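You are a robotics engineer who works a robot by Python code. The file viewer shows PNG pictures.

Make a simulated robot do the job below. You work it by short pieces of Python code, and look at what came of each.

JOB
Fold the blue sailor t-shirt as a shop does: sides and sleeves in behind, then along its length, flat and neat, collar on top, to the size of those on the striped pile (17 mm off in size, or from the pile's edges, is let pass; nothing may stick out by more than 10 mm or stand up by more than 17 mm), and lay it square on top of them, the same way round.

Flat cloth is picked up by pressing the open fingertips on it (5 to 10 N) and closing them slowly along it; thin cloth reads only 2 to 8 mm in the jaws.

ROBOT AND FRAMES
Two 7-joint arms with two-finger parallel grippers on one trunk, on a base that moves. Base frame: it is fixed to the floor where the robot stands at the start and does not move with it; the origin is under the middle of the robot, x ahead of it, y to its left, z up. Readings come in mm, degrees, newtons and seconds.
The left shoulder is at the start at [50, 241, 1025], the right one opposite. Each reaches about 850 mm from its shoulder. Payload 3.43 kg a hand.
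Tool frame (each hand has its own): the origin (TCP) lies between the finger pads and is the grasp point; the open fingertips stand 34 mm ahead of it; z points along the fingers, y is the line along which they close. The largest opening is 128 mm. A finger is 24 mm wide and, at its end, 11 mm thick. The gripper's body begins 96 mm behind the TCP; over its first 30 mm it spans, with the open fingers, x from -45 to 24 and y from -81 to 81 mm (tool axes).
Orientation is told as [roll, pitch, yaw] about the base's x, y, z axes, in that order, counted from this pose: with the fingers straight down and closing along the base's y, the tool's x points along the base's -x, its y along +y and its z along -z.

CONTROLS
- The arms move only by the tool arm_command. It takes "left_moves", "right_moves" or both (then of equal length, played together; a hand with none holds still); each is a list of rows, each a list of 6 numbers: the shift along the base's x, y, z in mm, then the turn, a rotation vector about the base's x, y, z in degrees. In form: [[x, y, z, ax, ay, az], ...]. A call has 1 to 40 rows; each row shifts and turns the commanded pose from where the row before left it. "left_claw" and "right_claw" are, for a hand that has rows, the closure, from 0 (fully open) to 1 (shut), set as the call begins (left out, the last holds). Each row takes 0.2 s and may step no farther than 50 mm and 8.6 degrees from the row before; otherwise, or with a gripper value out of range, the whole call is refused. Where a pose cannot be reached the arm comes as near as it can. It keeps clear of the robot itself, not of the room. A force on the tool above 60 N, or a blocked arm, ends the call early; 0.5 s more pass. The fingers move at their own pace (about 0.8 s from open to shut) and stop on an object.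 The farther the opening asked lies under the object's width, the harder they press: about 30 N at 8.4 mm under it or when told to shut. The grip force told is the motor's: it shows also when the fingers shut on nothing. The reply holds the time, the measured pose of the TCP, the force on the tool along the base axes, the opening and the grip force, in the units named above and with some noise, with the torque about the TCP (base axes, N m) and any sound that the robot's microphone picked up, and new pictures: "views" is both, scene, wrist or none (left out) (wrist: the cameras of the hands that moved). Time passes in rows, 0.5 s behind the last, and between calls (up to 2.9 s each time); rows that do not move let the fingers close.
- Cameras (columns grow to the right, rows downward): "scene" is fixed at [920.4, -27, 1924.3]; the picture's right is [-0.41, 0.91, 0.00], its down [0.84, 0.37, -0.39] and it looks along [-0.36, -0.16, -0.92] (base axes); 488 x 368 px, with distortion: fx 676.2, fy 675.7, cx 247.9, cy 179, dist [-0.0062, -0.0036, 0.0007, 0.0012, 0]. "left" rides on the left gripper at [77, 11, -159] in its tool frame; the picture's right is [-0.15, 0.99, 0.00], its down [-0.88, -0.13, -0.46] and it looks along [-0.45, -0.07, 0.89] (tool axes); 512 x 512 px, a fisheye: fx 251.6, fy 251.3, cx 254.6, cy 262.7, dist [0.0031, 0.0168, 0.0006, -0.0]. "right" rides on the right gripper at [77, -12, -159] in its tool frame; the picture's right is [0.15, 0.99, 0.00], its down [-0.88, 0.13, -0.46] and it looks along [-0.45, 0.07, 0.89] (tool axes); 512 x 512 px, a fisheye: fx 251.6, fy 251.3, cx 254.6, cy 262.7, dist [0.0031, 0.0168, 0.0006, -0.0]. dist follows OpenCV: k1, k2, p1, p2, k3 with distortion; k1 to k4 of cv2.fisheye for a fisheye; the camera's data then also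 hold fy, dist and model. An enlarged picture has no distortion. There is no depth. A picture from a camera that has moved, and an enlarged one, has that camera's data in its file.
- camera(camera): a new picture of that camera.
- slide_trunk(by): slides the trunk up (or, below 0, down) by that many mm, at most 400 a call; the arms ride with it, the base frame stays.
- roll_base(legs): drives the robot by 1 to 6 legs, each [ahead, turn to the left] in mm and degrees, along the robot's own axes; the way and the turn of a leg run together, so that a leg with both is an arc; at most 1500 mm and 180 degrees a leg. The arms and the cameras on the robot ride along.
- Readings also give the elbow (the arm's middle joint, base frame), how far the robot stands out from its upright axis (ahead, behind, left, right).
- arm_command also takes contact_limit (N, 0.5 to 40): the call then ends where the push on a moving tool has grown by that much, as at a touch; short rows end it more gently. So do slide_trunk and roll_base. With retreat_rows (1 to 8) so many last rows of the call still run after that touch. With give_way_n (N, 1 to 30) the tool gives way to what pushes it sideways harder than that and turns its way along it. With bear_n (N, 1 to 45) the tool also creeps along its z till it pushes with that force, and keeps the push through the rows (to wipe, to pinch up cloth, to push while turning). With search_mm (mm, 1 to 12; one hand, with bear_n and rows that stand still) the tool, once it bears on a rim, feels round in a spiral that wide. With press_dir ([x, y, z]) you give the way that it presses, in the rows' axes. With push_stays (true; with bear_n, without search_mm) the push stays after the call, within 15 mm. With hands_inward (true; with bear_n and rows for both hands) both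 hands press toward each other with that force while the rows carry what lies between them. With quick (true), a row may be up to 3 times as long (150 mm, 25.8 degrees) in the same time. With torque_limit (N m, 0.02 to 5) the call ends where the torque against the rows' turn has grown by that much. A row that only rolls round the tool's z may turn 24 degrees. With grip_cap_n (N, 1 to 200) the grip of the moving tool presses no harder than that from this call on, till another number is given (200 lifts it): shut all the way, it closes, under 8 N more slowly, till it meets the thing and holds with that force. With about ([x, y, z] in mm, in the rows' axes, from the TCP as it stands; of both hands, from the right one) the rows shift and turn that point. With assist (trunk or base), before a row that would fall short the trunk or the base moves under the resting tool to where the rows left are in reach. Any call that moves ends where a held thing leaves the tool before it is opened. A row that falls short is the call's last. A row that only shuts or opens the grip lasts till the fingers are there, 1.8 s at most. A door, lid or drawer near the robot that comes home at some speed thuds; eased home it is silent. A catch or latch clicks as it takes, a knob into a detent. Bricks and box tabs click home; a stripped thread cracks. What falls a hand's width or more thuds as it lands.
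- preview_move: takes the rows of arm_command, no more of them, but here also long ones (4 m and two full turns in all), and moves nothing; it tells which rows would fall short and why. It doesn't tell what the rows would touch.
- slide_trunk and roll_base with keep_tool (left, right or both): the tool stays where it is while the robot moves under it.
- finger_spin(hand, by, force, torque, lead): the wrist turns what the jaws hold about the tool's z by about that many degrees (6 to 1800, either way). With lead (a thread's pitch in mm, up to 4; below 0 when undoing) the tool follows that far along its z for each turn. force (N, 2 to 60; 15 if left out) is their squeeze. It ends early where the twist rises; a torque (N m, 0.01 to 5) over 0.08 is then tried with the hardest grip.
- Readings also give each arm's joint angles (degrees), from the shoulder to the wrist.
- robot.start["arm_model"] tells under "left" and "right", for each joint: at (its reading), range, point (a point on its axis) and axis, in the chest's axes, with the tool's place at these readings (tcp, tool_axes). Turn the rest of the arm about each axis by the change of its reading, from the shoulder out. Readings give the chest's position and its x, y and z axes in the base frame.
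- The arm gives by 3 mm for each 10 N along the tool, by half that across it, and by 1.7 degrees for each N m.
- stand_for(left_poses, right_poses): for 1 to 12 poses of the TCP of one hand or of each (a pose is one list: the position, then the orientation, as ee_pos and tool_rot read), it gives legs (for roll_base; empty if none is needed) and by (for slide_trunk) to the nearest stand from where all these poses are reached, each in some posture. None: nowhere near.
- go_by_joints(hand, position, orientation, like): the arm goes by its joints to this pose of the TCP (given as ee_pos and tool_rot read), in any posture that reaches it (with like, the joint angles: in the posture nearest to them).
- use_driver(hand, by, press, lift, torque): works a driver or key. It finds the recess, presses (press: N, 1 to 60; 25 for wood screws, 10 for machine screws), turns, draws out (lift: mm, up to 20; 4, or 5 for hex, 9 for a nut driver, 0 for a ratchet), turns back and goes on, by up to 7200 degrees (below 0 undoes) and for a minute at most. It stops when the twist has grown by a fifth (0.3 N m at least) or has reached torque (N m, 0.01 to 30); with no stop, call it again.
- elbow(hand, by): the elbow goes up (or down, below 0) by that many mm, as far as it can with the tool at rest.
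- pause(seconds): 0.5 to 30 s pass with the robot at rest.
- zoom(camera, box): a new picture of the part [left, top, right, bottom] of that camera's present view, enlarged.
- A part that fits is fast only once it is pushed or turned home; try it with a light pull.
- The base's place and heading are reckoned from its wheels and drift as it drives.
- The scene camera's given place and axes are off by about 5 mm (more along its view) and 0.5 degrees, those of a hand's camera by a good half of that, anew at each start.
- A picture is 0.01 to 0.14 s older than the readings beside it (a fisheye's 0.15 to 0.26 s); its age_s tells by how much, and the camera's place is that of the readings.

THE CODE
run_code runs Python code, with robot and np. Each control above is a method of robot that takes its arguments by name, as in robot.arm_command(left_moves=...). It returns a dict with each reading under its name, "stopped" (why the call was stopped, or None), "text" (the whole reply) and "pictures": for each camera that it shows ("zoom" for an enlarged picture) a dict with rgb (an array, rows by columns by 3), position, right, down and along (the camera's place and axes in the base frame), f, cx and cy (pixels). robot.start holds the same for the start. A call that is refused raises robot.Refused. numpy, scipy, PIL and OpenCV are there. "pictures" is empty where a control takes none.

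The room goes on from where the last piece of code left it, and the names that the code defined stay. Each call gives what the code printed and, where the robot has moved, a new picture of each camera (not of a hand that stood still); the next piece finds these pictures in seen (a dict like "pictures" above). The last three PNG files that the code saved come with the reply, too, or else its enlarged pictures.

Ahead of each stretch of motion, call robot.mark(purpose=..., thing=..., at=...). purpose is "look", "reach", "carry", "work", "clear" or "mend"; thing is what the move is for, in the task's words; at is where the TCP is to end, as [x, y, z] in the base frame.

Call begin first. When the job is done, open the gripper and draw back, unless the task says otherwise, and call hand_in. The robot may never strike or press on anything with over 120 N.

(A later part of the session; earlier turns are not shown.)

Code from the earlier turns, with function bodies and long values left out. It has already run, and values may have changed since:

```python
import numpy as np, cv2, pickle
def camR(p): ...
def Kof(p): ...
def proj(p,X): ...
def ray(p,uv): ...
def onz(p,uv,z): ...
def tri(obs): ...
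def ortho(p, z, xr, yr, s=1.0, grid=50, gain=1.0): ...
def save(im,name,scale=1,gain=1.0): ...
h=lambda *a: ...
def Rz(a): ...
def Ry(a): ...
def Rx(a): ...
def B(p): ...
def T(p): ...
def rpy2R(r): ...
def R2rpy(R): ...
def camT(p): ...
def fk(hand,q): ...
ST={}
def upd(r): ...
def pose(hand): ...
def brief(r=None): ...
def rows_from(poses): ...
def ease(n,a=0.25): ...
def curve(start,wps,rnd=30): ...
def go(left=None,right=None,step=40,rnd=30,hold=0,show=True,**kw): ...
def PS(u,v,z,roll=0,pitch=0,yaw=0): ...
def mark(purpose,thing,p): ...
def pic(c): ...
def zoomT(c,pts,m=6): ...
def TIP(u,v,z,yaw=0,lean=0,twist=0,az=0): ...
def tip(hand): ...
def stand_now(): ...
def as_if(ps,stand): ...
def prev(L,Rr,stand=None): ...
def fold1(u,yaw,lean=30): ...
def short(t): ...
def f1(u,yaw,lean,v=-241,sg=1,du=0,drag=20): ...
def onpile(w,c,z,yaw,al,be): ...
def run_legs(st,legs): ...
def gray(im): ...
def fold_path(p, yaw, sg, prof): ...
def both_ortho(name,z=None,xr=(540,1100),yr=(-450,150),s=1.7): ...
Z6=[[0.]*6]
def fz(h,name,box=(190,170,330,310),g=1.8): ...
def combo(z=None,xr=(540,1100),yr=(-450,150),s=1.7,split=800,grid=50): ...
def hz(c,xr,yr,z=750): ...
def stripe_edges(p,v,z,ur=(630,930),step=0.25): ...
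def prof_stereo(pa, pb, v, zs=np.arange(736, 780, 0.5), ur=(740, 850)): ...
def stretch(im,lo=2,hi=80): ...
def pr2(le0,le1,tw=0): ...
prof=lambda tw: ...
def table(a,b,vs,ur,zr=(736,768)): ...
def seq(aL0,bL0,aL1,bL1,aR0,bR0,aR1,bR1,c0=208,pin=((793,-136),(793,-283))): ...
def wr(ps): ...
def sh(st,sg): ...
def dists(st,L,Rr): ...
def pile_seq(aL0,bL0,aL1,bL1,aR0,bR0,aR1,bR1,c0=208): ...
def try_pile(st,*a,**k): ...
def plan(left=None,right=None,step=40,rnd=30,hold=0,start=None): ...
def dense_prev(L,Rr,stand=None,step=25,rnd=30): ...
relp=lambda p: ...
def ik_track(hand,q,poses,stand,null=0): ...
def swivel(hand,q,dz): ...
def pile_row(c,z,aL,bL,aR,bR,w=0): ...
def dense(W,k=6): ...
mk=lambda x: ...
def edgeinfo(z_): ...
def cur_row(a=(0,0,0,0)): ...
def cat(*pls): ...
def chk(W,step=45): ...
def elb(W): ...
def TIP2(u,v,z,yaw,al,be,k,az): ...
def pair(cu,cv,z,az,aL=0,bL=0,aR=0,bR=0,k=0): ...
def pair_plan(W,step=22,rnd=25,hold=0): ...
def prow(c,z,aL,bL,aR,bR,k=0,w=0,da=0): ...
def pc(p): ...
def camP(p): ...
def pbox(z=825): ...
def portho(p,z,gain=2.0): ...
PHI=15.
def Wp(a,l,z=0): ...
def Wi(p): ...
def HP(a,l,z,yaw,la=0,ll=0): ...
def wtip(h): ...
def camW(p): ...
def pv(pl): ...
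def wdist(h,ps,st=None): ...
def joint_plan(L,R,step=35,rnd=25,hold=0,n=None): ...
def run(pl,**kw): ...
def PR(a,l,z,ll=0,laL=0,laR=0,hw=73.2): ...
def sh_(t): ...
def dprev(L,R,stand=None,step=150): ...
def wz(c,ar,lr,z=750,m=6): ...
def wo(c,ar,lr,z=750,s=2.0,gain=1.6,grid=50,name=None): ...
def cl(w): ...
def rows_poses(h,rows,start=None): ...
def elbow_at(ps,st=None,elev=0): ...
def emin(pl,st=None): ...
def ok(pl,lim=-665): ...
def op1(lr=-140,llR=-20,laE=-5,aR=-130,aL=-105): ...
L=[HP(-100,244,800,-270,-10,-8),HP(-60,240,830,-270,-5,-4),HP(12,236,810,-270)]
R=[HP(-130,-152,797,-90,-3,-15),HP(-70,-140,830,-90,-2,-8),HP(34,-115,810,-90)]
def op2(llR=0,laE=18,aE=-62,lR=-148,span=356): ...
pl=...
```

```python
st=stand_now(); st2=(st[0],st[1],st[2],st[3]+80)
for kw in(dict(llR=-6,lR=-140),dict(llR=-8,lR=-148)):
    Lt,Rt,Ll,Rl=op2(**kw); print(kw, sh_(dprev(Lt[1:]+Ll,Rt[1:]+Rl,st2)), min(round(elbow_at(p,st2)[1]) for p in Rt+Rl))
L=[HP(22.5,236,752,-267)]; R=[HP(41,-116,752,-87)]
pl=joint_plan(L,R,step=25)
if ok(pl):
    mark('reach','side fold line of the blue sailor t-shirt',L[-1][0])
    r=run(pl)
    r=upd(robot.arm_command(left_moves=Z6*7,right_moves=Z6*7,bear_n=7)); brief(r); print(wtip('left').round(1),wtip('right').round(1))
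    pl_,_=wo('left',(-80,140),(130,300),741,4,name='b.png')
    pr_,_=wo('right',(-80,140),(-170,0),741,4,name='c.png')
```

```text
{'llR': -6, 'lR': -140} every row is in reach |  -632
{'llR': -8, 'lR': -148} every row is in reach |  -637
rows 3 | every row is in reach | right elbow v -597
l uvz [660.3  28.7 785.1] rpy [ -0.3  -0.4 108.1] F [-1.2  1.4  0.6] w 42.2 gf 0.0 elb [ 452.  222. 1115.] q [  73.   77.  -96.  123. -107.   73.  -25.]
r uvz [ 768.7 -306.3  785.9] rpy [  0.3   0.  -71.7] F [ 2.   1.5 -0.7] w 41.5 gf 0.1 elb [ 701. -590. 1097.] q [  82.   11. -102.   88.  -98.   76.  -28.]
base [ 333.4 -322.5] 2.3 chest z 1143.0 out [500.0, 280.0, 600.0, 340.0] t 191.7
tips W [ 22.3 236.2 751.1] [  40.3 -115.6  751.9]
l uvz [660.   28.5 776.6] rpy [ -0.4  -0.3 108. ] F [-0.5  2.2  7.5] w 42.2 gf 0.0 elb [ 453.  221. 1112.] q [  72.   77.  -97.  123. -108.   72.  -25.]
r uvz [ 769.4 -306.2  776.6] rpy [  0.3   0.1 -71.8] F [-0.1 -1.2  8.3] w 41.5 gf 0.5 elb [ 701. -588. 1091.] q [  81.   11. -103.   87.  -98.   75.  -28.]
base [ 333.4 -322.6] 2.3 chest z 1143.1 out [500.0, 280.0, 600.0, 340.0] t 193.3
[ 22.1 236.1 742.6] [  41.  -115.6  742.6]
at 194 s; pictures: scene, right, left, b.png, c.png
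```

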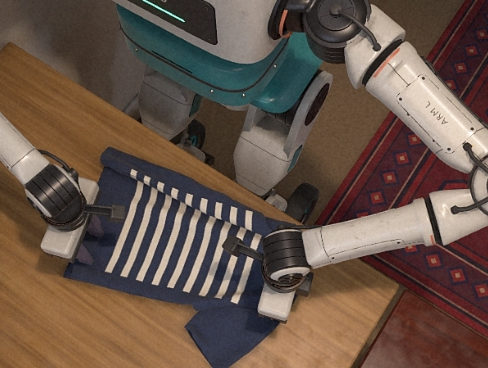

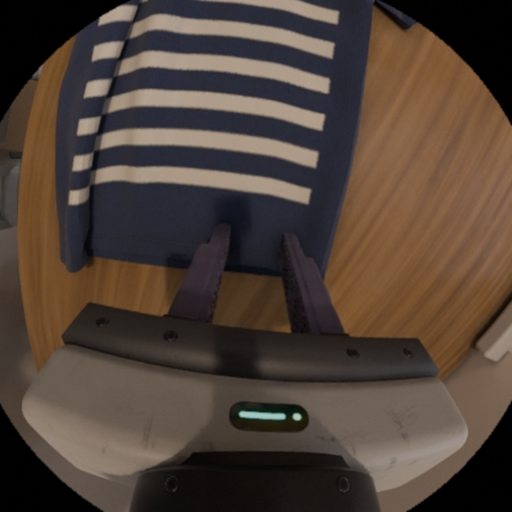

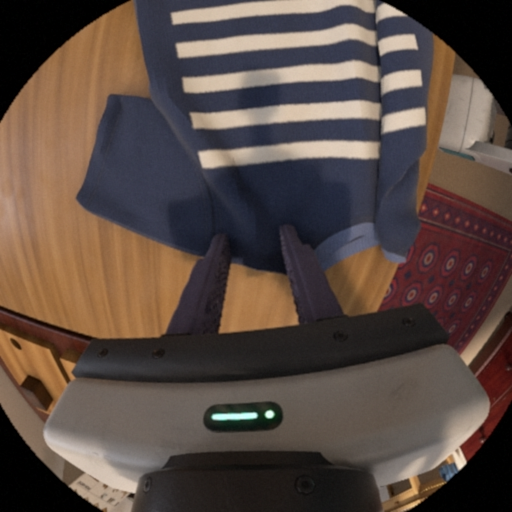

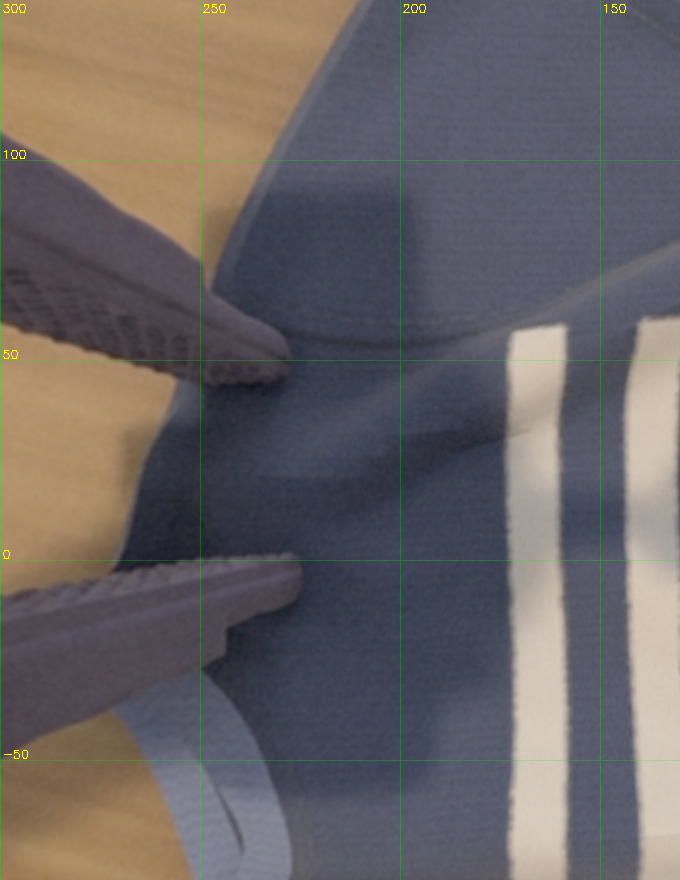

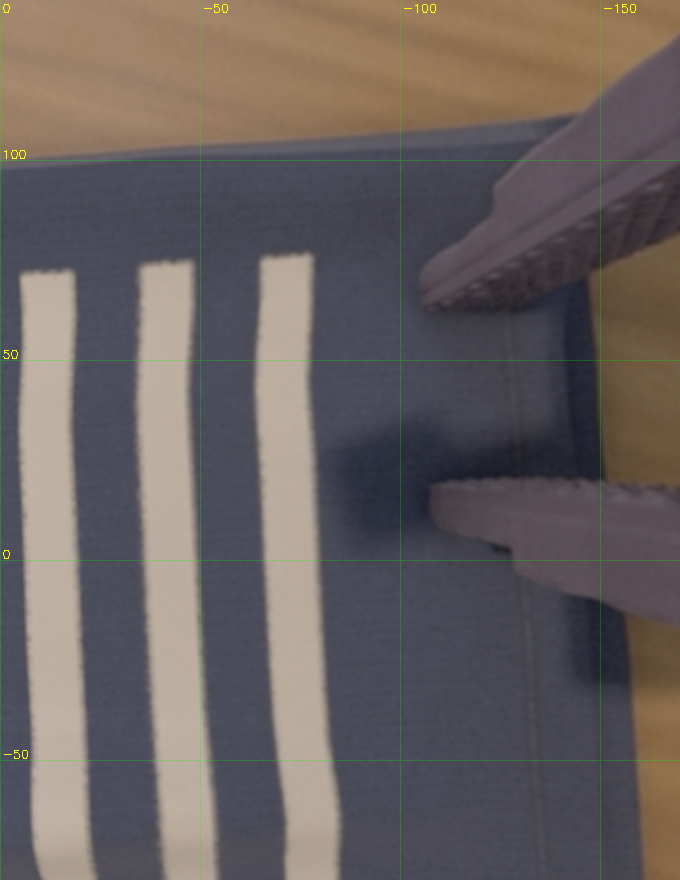

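```python
mark('work','side fold of the blue sailor t-shirt',HP(290,210,1088,-270,33)[0])
r=upd(robot.arm_command(left_moves=Z6*8,right_moves=Z6*8,bear_n=7,left_claw=1,right_claw=1,grip_cap_n=7)); brief(r)
if min(ST['left_gripper_width'],ST['right_gripper_width'])>2.5:
    up=[[0,0,4,0,0,0],[0,0,10,0,0,0]]
    r=upd(robot.arm_command(left_moves=up,right_moves=up,grip_cap_n=25))
    r=upd(robot.slide_trunk(by=min(80,ST['trunk travel left (down, up)'][1]-3))); brief(r)
    Lt,Rt,Ll,Rl=op2(llR=-7,lR=-145)
    pl=joint_plan(Lt[1:],Rt[1:],step=28,rnd=60,hold=2)
    if ok(pl): r=run(pl)
```

```text
l uvz [660.   28.5 776.6] rpy [-3.00e-01  1.00e-01  1.08e+02] F [0.  0.  6.2] w 4.8 gf 5.1 elb [ 452.  222. 1112.] q [  71.   77.  -97.  122. -108.   72.  -25.]
r uvz [ 769.3 -305.9  776.5] rpy [  0.6   0.3 -71.7] F [-0.9 -2.5  8.1] w 4.5 gf 8.5 elb [ 701. -589. 1091.] q [  81.   11. -103.   87.  -99.   75.  -28.]
base [ 333.4 -322.5] 2.3 chest z 1143.0 out [500.0, 280.0, 600.0, 340.0] t 198.6
l uvz [659.5  29.1 866.7] rpy [-2.00e-01  1.00e-01  1.08e+02] F [-1.8  0.5 -0.3] w 3.5 gf 29.9 elb [ 448.  223. 1195.] q [  72.   78.  -96.  124. -107.   73.  -25.]
r uvz [ 769.7 -306.2  864.9] rpy [  0.2   0.1 -71.7] F [-0.4 -1.5 -3.7] w 3.5 gf 30.1 elb [ 701. -590. 1176.] q [  82.   11. -102.   88.  -98.   76.  -28.]
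base [ 333.4 -322.5] 2.3 chest z 1222.7 out [500.0, 280.0, 600.0, 340.0] t 201.5
rows 19 | every row is in reach | right elbow v -607
l uvz [ 908.3   68.9 1117.6] rpy [-33.1   0.  105.3] F [-1.   0.2 -1.3] w 3.5 gf 29.6 elb [ 538.  188. 1238.] q [  93.   61.  -78.   98. -112.   83.  -41.]
r uvz [ 999.4 -275.3 1117.4] rpy [ 33.3  -0.  -75. ] F [ 1.  -1.3 -3. ] w 3.5 gf 30.2 elb [ 700. -552. 1283.] q [ 101.    4.  -91.   60. -104.   71.  -44.]
base [ 333.4 -322.5] 2.3 chest z 1223.9 out [700.0, 280.0, 570.0, 310.0] t 205.5
tips W [ 290.6  210.7 1089.1] [ 289.7 -145.4 1089. ]
at 206 s; pictures: scene, right, left
```

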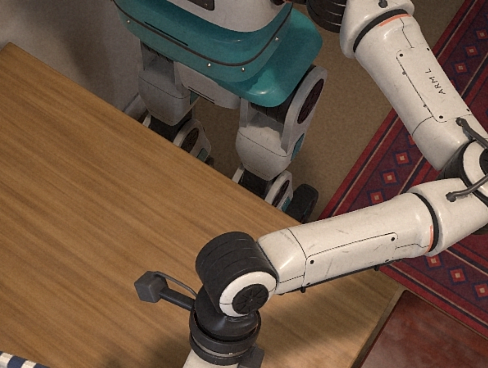

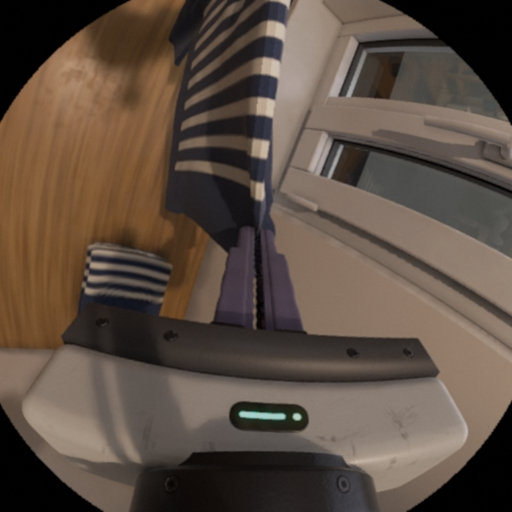

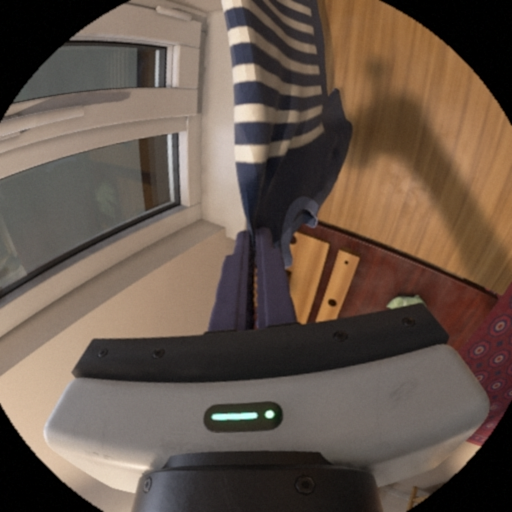

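```python
zl=robot.zoom(camera='left',box=[240,70,390,260])['pictures']['zoom']; save(zl['rgb'],'a.png',scale=1.6,gain=2.4)
zr=robot.zoom(camera='right',box=[130,10,290,200])['pictures']['zoom']; save(zr['rgb'],'b.png',scale=1.6,gain=2.6)
pl_=camW(pic('left')); pr_=camW(pic('right'))
print(tri([(pl_,(337,89)),(pr_,(177,65))]), tri([(pl_,(337,89)),(pr_,(170,40))]), tri([(pl_,(352,128)),(pr_,(170,40))]))
```

```text
(array([283.47662528,  52.8155497 , 812.2479124 ]), [0.2, 0.2]) (array([256.58972593,  66.99797283, 889.04638906]), [7.5, 7.5]) (array([278.16481146, 119.09260416, 749.35051626]), [0.4, 0.4])
at 207 s; pictures: a.png, b.png
```

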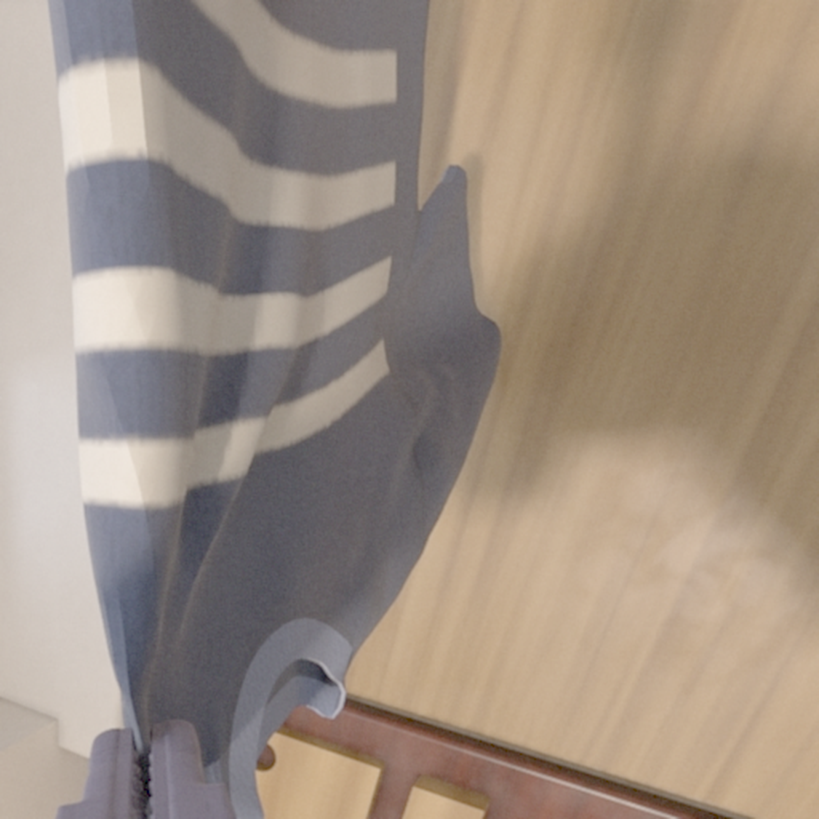

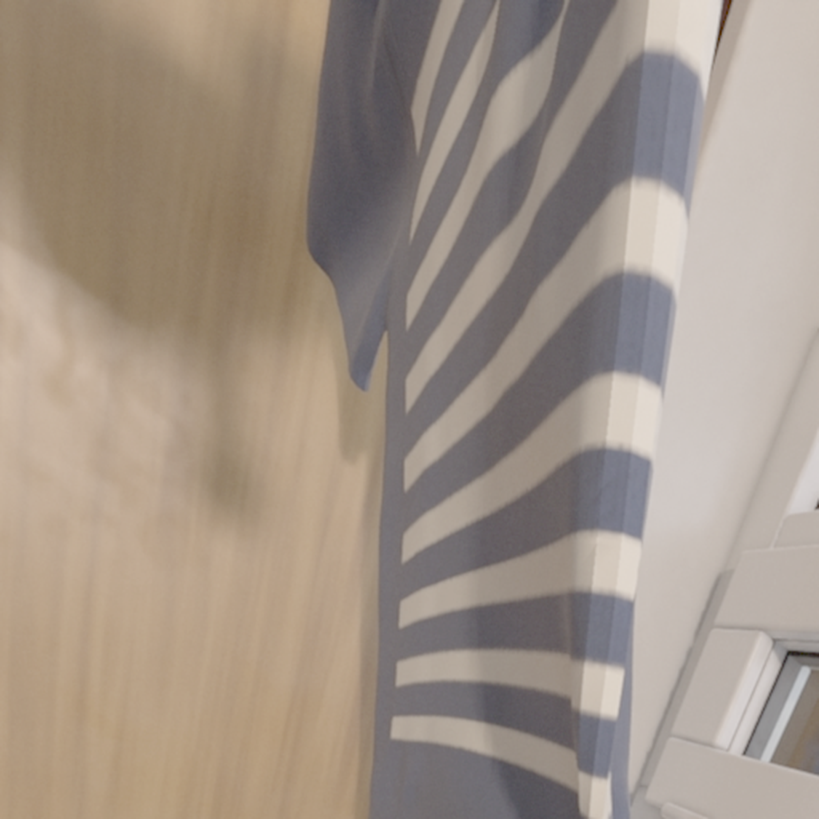

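```python
lay=[(255,1068,32),(90,905,26),(3,822,21),(-48,773,17),(-73,752,16)]
lR=-145; span=356
Ll=[HP(a,lR+span,z,-270,la,-3*min(1,i/3)) for i,(a,z,la) in enumerate(lay)]
Rl=[HP(a,lR,z,-90,la,-7*min(1,i/3)) for i,(a,z,la) in enumerate(lay)]
pl=joint_plan(Ll,Rl,step=20,rnd=20)
if ok(pl):
    mark('work','side fold of the blue sailor t-shirt',Ll[-1][0])
    r=run(pl)
    ps_,_=wo('scene',(-140,290),(-220,300),745,1.8,name='a.png')
    pl_,_=wo('left',(-140,290),(-60,300),745,2,name='b.png')
    pr_,_=wo('right',(-140,290),(-220,130),745,2,name='c.png')
```

```text
rows 27 | every row is in reach | right elbow v -642
l uvz [565.7 -20.8 784. ] rpy [-15.8   3.  105.1] F [-0.7  0.7  0.1] w 3.5 gf 30.0 elb [ 405.  223. 1150.] q [  26.   78.  -86.  139. -164.   63.    5.]
r uvz [ 656.3 -362.1  784.6] rpy [ 16.   -6.8 -74.9] F [ 1.7  0.3 -0.3] w 3.5 gf 29.9 elb [ 686. -613. 1125.] q [  73.   15. -120.  117. -137.   79.   12.]
base [ 333.4 -322.5] 2.3 chest z 1223.5 out [410.0, 280.0, 600.0, 370.0] t 212.8
tips W [-72.8 210.9 751.3] [ -73.5 -144.3  752.1]
at 213 s; pictures: scene, right, left, a.png, b.png, c.png
```

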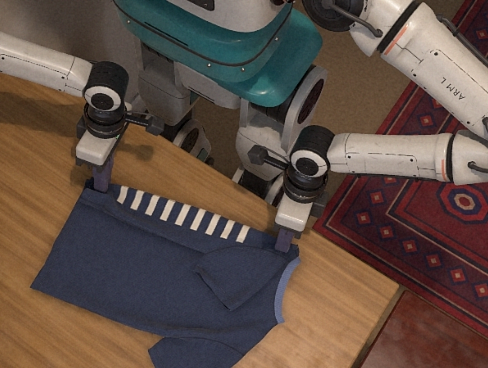

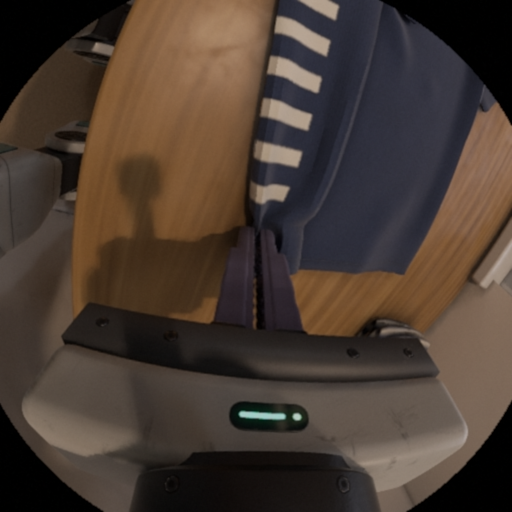

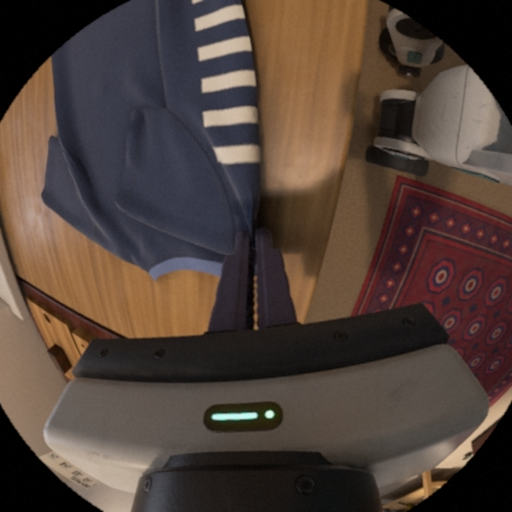

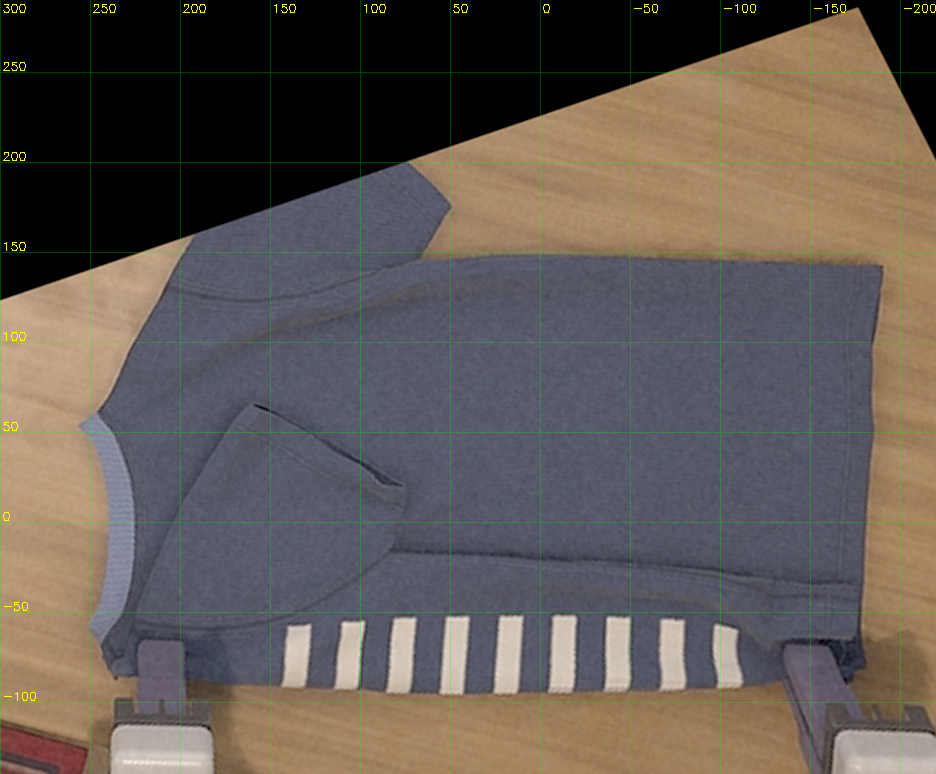

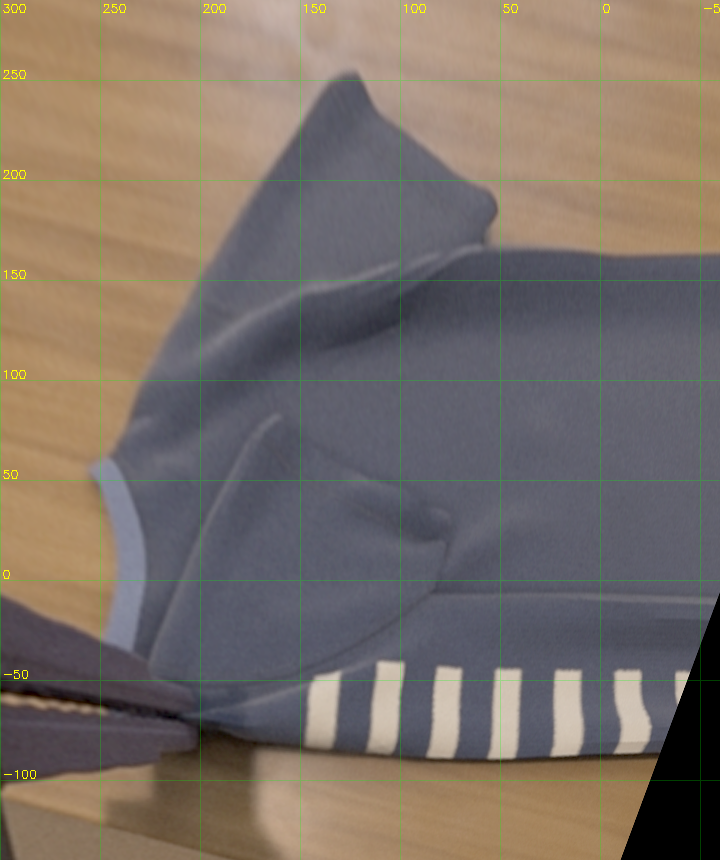

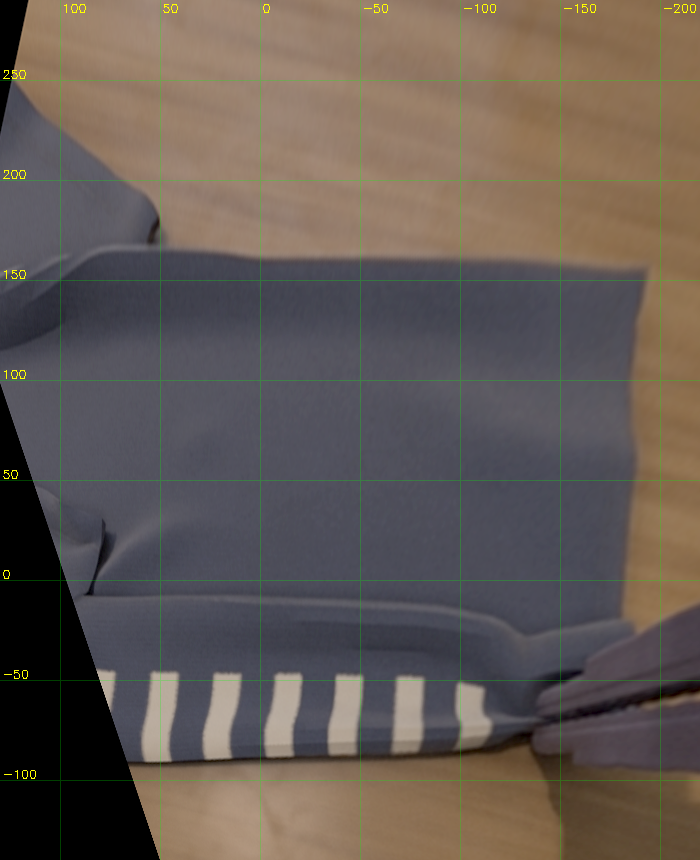

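```python
L=[HP(-82,211,775,-270,14,-3),HP(-75,208,815,-270,8,-2),HP(80,170,850,-270,0),HP(236,128,805,-270,0)]
R=[HP(-83,-145,775,-90,14,-7),HP(-76,-146,815,-90,8,-5),HP(40,-156,840,-90,0),HP(144,-166,805,-90,0)]
pl=joint_plan(L,R,step=38,rnd=25)
if ok(pl):
    mark('clear','blue sailor t-shirt',pose('left')[0])
    upd(robot.arm_command(left_moves=Z6,right_moves=Z6,left_claw=cl(24),right_claw=cl(24)))
    mark('reach','sleeve and hem corner of the blue sailor t-shirt',L[-1][0])
    r=run(pl)
    ps_,_=wo('scene',(-140,230),(-220,300),745,1.8,name='a.png')
    pl_,_=wo('left',(-120,300),(-60,300),741,2.2,name='b.png')
    pr_,_=wo('right',(-120,230),(-220,100),741,2.5,name='c.png')
```

```text
rows 13 | left hand would fall short: row 3 (row 3: joint 4 at its end (1 is at the shoulder); short by 33.0 mm and 5.0 degrees; another posture of the arm reaches the last pose; with assist the robot looks for a place from which the rows are in reach) | right elbow v -644
at 213 s; pictures: scene
```

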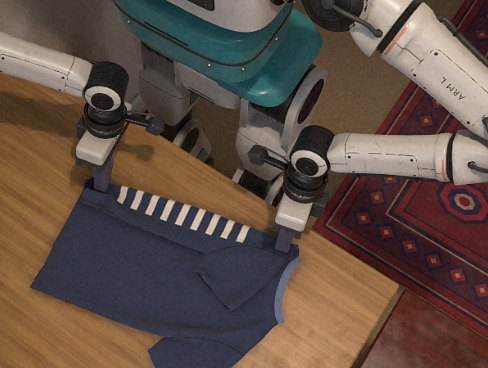

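```python
for la1,la2 in((9,0),(6,-3),(4,-6)):
    L=[HP(-77,211,775,-270,la1,-3),HP(-70,208,812,-270,la2,-3),HP(80,170,845,-270,0),HP(236,128,805,-270,0)]
    R=[HP(-80,-145,775,-90,12,-7),HP(-73,-146,812,-90,6,-5),HP(40,-156,838,-90,0),HP(144,-166,805,-90,0)]
    pl=joint_plan(L,R,step=38,rnd=25)
    if ok(pl): break
else: raise SystemExit
mark('clear','blue sailor t-shirt',pose('left')[0])
upd(robot.arm_command(left_moves=Z6,right_moves=Z6,left_claw=cl(24),right_claw=cl(24)))
mark('reach','sleeve and hem corner of the blue sailor t-shirt',L[-1][0])
r=run(pl)
ps_,_=wo('scene',(-140,230),(-220,300),745,1.8,name='a.png')
pl_,_=wo('left',(-120,300),(-60,300),741,2.2,name='b.png')
pr_,_=wo('right',(-120,230),(-220,100),741,2.5,name='c.png')
```

```text
rows 13 | every row is in reach | right elbow v -642
l uvz [894.  -20.2 839.3] rpy [  0.    0.  104.8] F [-1.5  1.2  0.8] w 24.5 gf 0.1 elb [ 615.   87. 1110.] q [  64.   34.  -69.   64. -112.   85.  -50.]
r uvz [ 882.1 -328.4  839.1] rpy [ -0.2  -0.3 -75. ] F [1.1 0.3 1.2] w 24.5 gf 0.1 elb [ 698. -551. 1155.] q [ 78.   4. -99.  55. -94.  75. -50.]
base [ 333.4 -322.5] 2.3 chest z 1223.4 out [640.0, 280.0, 470.0, 310.0] t 221.2
tips W [235.2 128.3 805.3] [ 143.8 -166.5  805.1]
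at 221 s; pictures: scene, right, left, a.png, b.png, c.png
```

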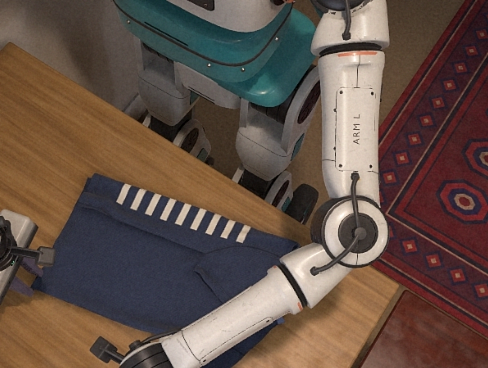

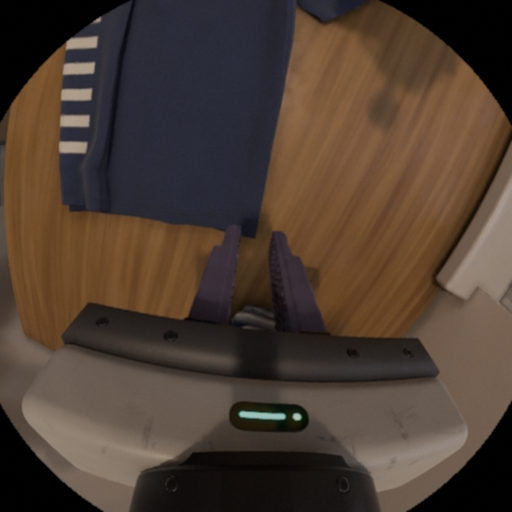

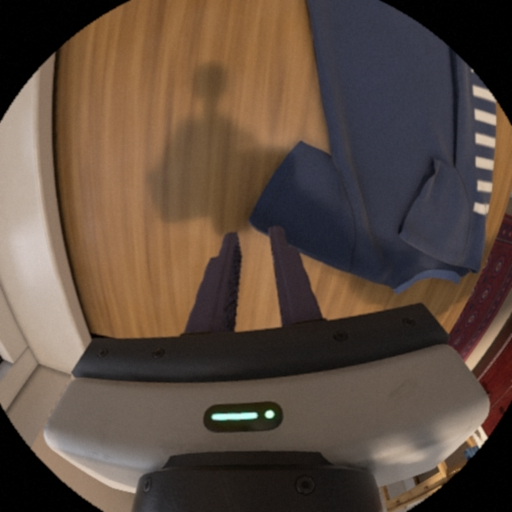

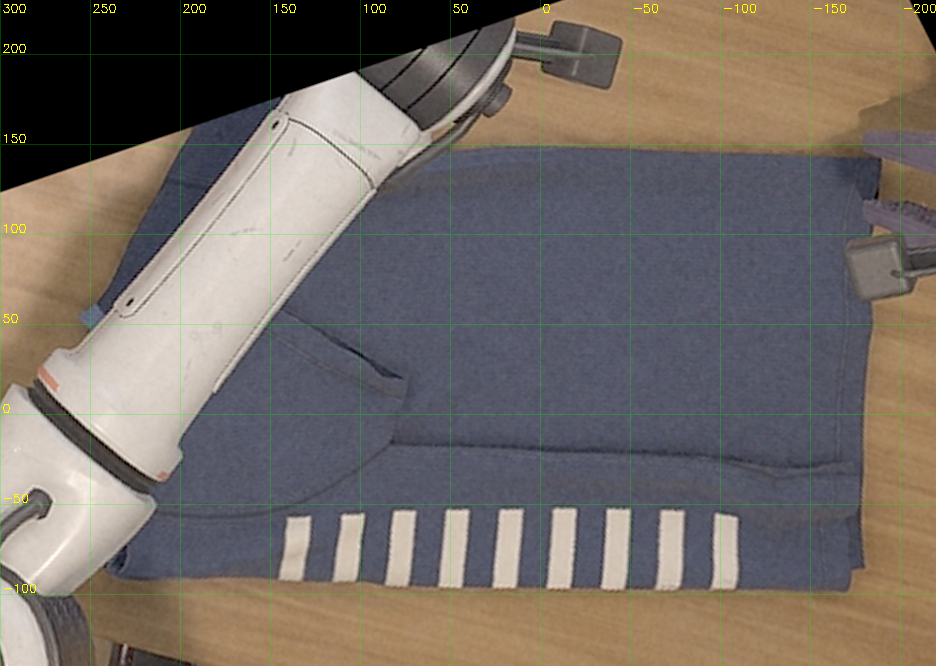

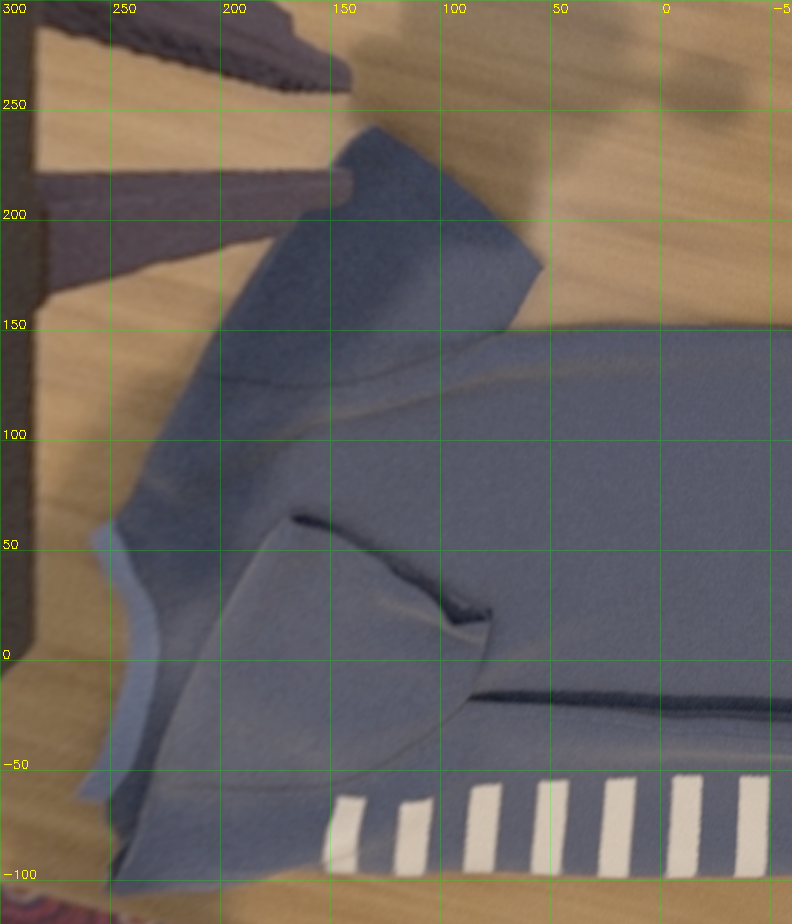

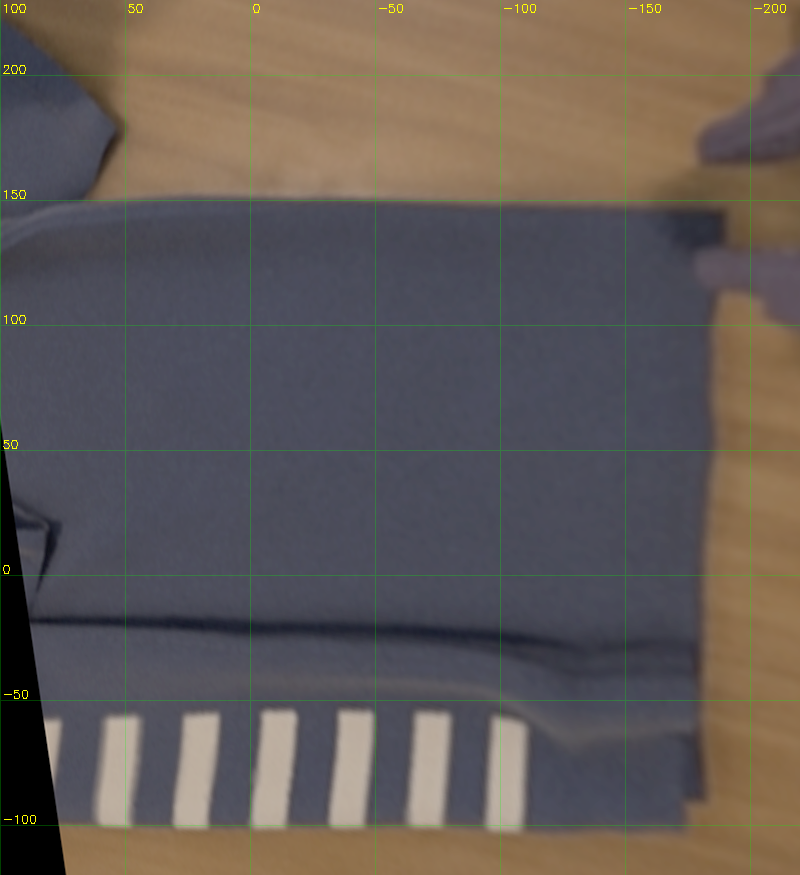

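```python
L=[HP(229,128,770,-270,-3),HP(229,128,750,-270,-3)]
R=[HP(135,-174,770,-90,-3),HP(134.5,-174,750,-90,-3)]
pl=joint_plan(L,R,step=20,rnd=10)
if ok(pl):
    r=run(pl,left_claw=cl(35),right_claw=cl(35))
    r=upd(robot.arm_command(left_moves=Z6*6,right_moves=Z6*6,bear_n=7)); brief(r); print(wtip('left').round(1),wtip('right').round(1))
    pl_,_=wo('left',(120,280),(30,200),741,4,name='b.png')
    pr_,_=wo('right',(50,200),(-220,-80),741,4,name='c.png')
```

```text
rows 4 | every row is in reach | right elbow v -547
l uvz [890.  -22.3 783.3] rpy [ 2.900e+00 -1.000e-01  1.049e+02] F [-1.6  0.8  0.7] w 34.5 gf 0.0 elb [ 622.   62. 1091.] q [  60.   28.  -71.   52. -111.   80.  -56.]
r uvz [ 876.6 -337.3  783.8] rpy [ -3.   -0.2 -75. ] F [ 0.6 -0.6 -2.3] w 34.5 gf 0.0 elb [ 689. -532. 1124.] q [  72.    0. -100.   44.  -94.   72.  -57.]
base [ 333.4 -322.5] 2.3 chest z 1223.4 out [640.0, 280.0, 440.0, 290.0] t 222.4
tips W [229.1 127.3 749.3] [ 134.6 -173.6  749.8]
l uvz [889.1 -22.1 775.4] rpy [  2.7   0.  104.9] F [-2.4  1.8  7.8] w 34.5 gf 0.0 elb [ 621.   59. 1087.] q [  60.   28.  -71.   51. -112.   79.  -56.]
r uvz [ 876.7 -337.2  775.4] rpy [ -2.8  -0.2 -75. ] F [ 0.2 -2.   7.9] w 34.5 gf 0.1 elb [ 686. -527. 1119.] q [  71.   -1. -101.   42.  -94.   72.  -58.]
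base [ 333.3 -322.5] 2.3 chest z 1223.6 out [640.0, 280.0, 440.0, 290.0] t 223.8
[228.4 127.8 741.4] [ 134.8 -173.5  741.4]
at 224 s; pictures: scene, right, left, b.png, c.png
```

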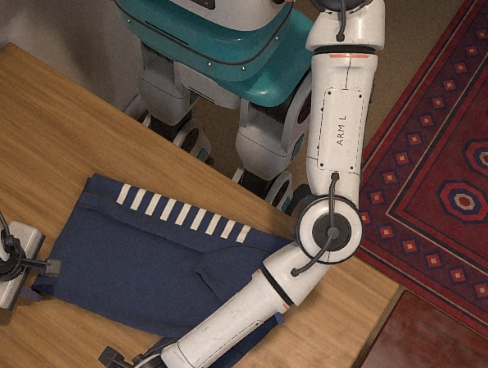

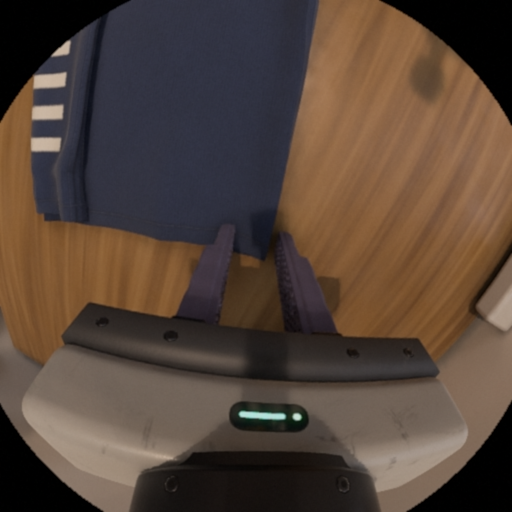

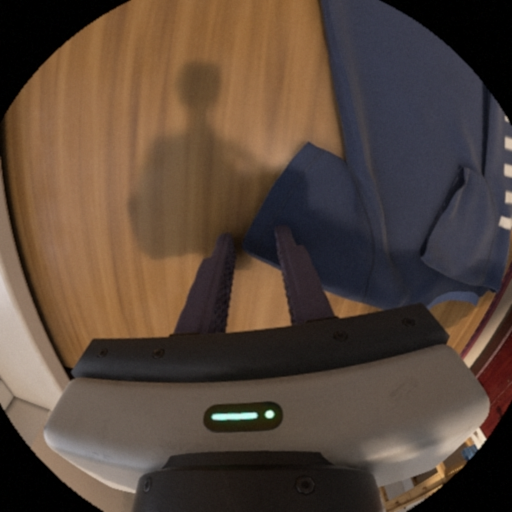

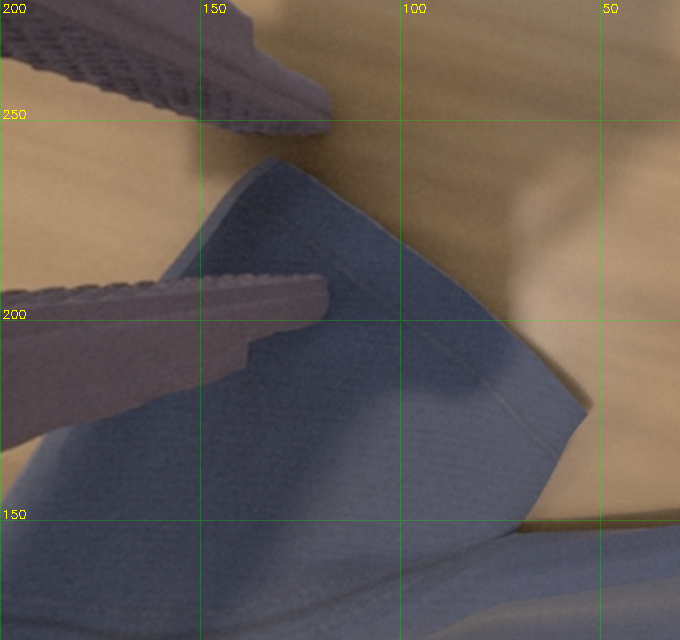

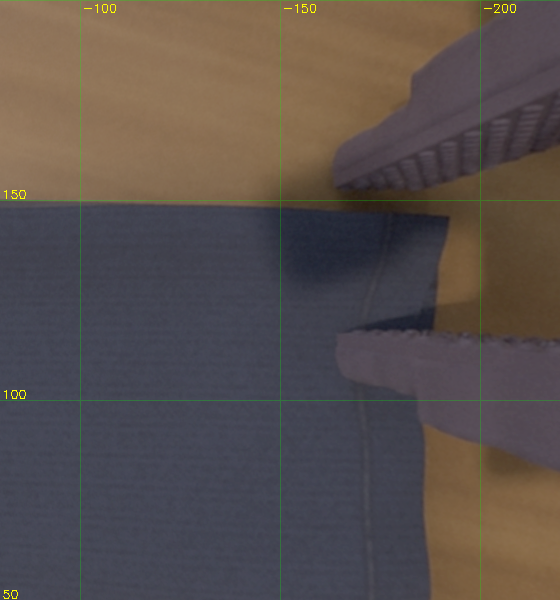

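```python
def wrow(da=0,dl=0,dz=0): return [float(x) for x in B(Rz(PHI)@np.array([da,dl,dz]))]+[0.,0.,0.]
mark('work','sleeve and hem corner of the blue sailor t-shirt',pose('left')[0])
r=upd(robot.arm_command(left_moves=[wrow(-1.0)]*7+Z6,right_moves=[wrow(-1.8)]*7+Z6,bear_n=7,left_claw=1,right_claw=1,grip_cap_n=7)); brief(r); print(wtip('left').round(1),wtip('right').round(1))
ps_,_=wo('scene',(-140,230),(-220,300),745,1.8,name='a.png')
pl_,_=wo('left',(-120,260),(-60,300),741,2.2,name='b.png')
pr_,_=wo('right',(-120,200),(-220,100),741,2.5,name='c.png')
```

```text
l uvz [882.9 -24.3 775.9] rpy [  2.7   0.  105. ] F [-2.5  2.5  9.9] w 3.0 gf 12.0 elb [ 617.   65. 1086.] q [  59.   29.  -71.   54. -112.   79.  -54.]
r uvz [ 863.9 -340.4  776.1] rpy [ -3.    0.  -75.1] F [-0.5 -1.   6.1] w 3.8 gf 12.3 elb [ 688. -544. 1121.] q [  71.    2. -101.   49.  -95.   72.  -54.]
base [ 333.3 -322.5] 2.3 chest z 1223.5 out [630.0, 280.0, 440.0, 300.0] t 226.2
[221.9 127.2 741.9] [ 121.5 -173.2  742.1]
at 226 s; pictures: scene, right, left, a.png, b.png, c.png
```

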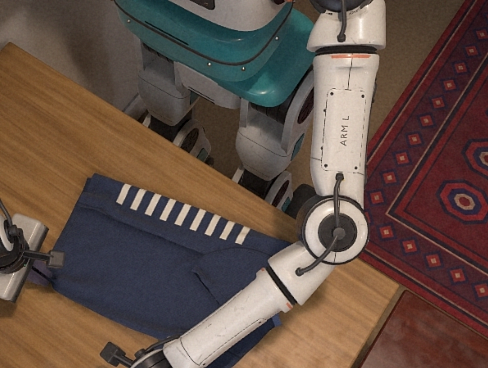

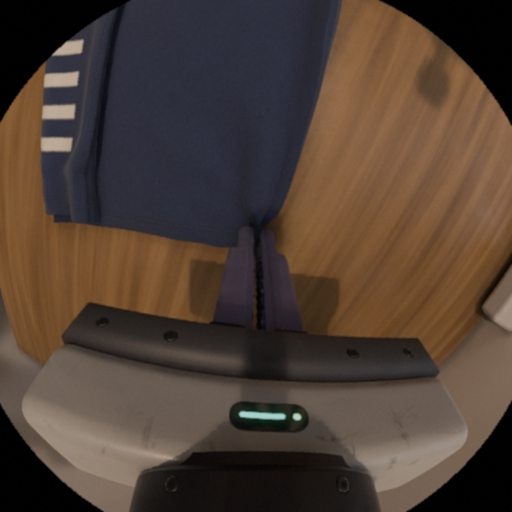

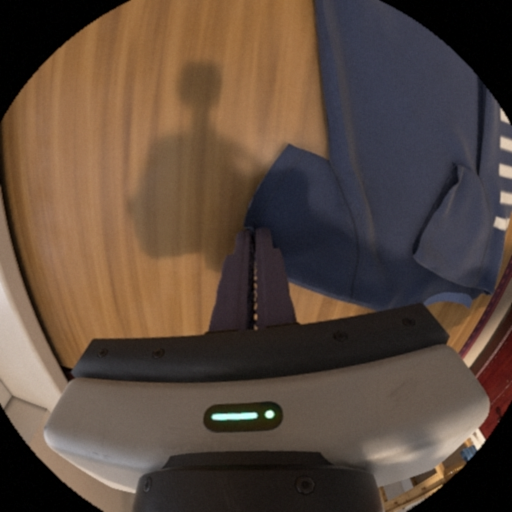

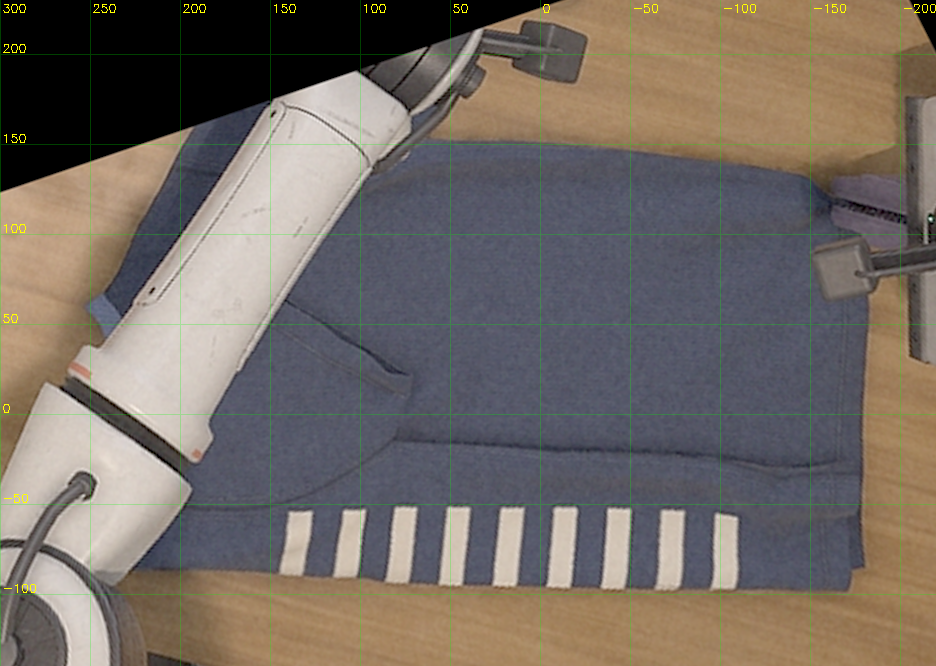

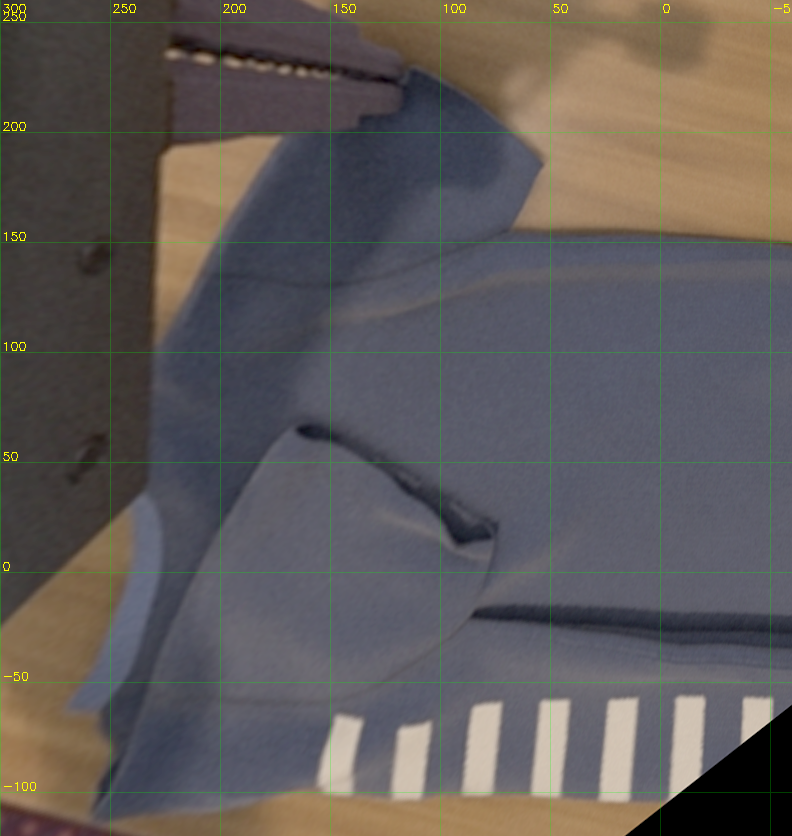

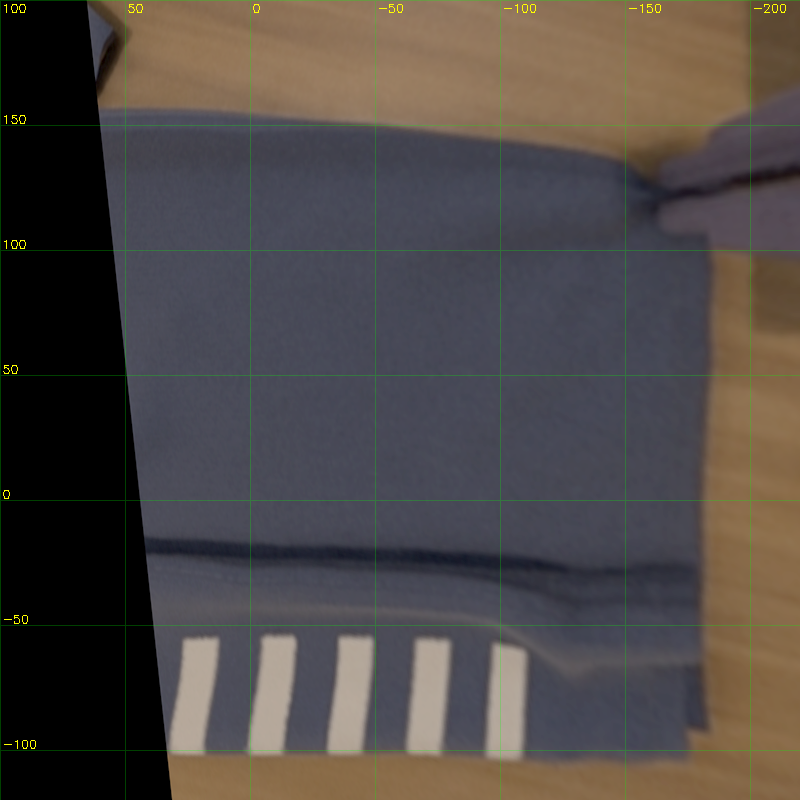

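```python
L=[HP(216,127,765,-270,-2),HP(198,127,802,-270,0),HP(155,127,842,-270,3),HP(100,127,855,-270,6),HP(42,127,836,-270,10),HP(0,127,796,-270,14),HP(-24,127,762,-270,16)]
R=[HP(120,-173,749,-90,-2),HP(115,-173,758,-90,0),HP(105,-173,767,-90,3),HP(92,-173,771,-90,6),HP(79,-173,767,-90,10),HP(69,-173,761,-90,14),HP(64,-173,757,-90,16)]
pl=joint_plan(L,R,step=20,rnd=15)
if ok(pl):
    mark('work','side and sleeve of the blue sailor t-shirt',L[-1][0])
    r=run(pl,grip_cap_n=25)
    ps_,_=wo('scene',(-130,170),(-220,300),748,1.8,name='a.png')
    pl_,_=wo('left',(-120,170),(-60,300),748,2.4,name='b.png')
    pr_,_=wo('right',(-120,170),(-220,100),748,2.6,name='c.png')
```

```text
rows 21 | every row is in reach | right elbow v -651
l uvz [634.9 -90.6 789.9] rpy [-1.560e+01 -1.000e-01  1.052e+02] F [-0.   0.1  1.1] w 2.5 gf 30.1 elb [ 483.  174. 1074.] q [  37.   56.  -82.  132. -152.   82.    2.]
r uvz [ 797.8 -359.   784.7] rpy [ 16.1   0.1 -75. ] F [-0.6 -1.1 -2.4] w 2.8 gf 30.3 elb [ 680. -646. 1134.] q [  74.   21. -109.   95. -126.   62.  -15.]
base [ 333.4 -322.5] 2.3 chest z 1223.4 out [500.0, 280.0, 550.0, 400.0] t 231.0
tips W [-24.1 127.4 757.2] [  64. -174.  752.]
at 231 s; pictures: scene, right, left, a.png, b.png, c.png
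```

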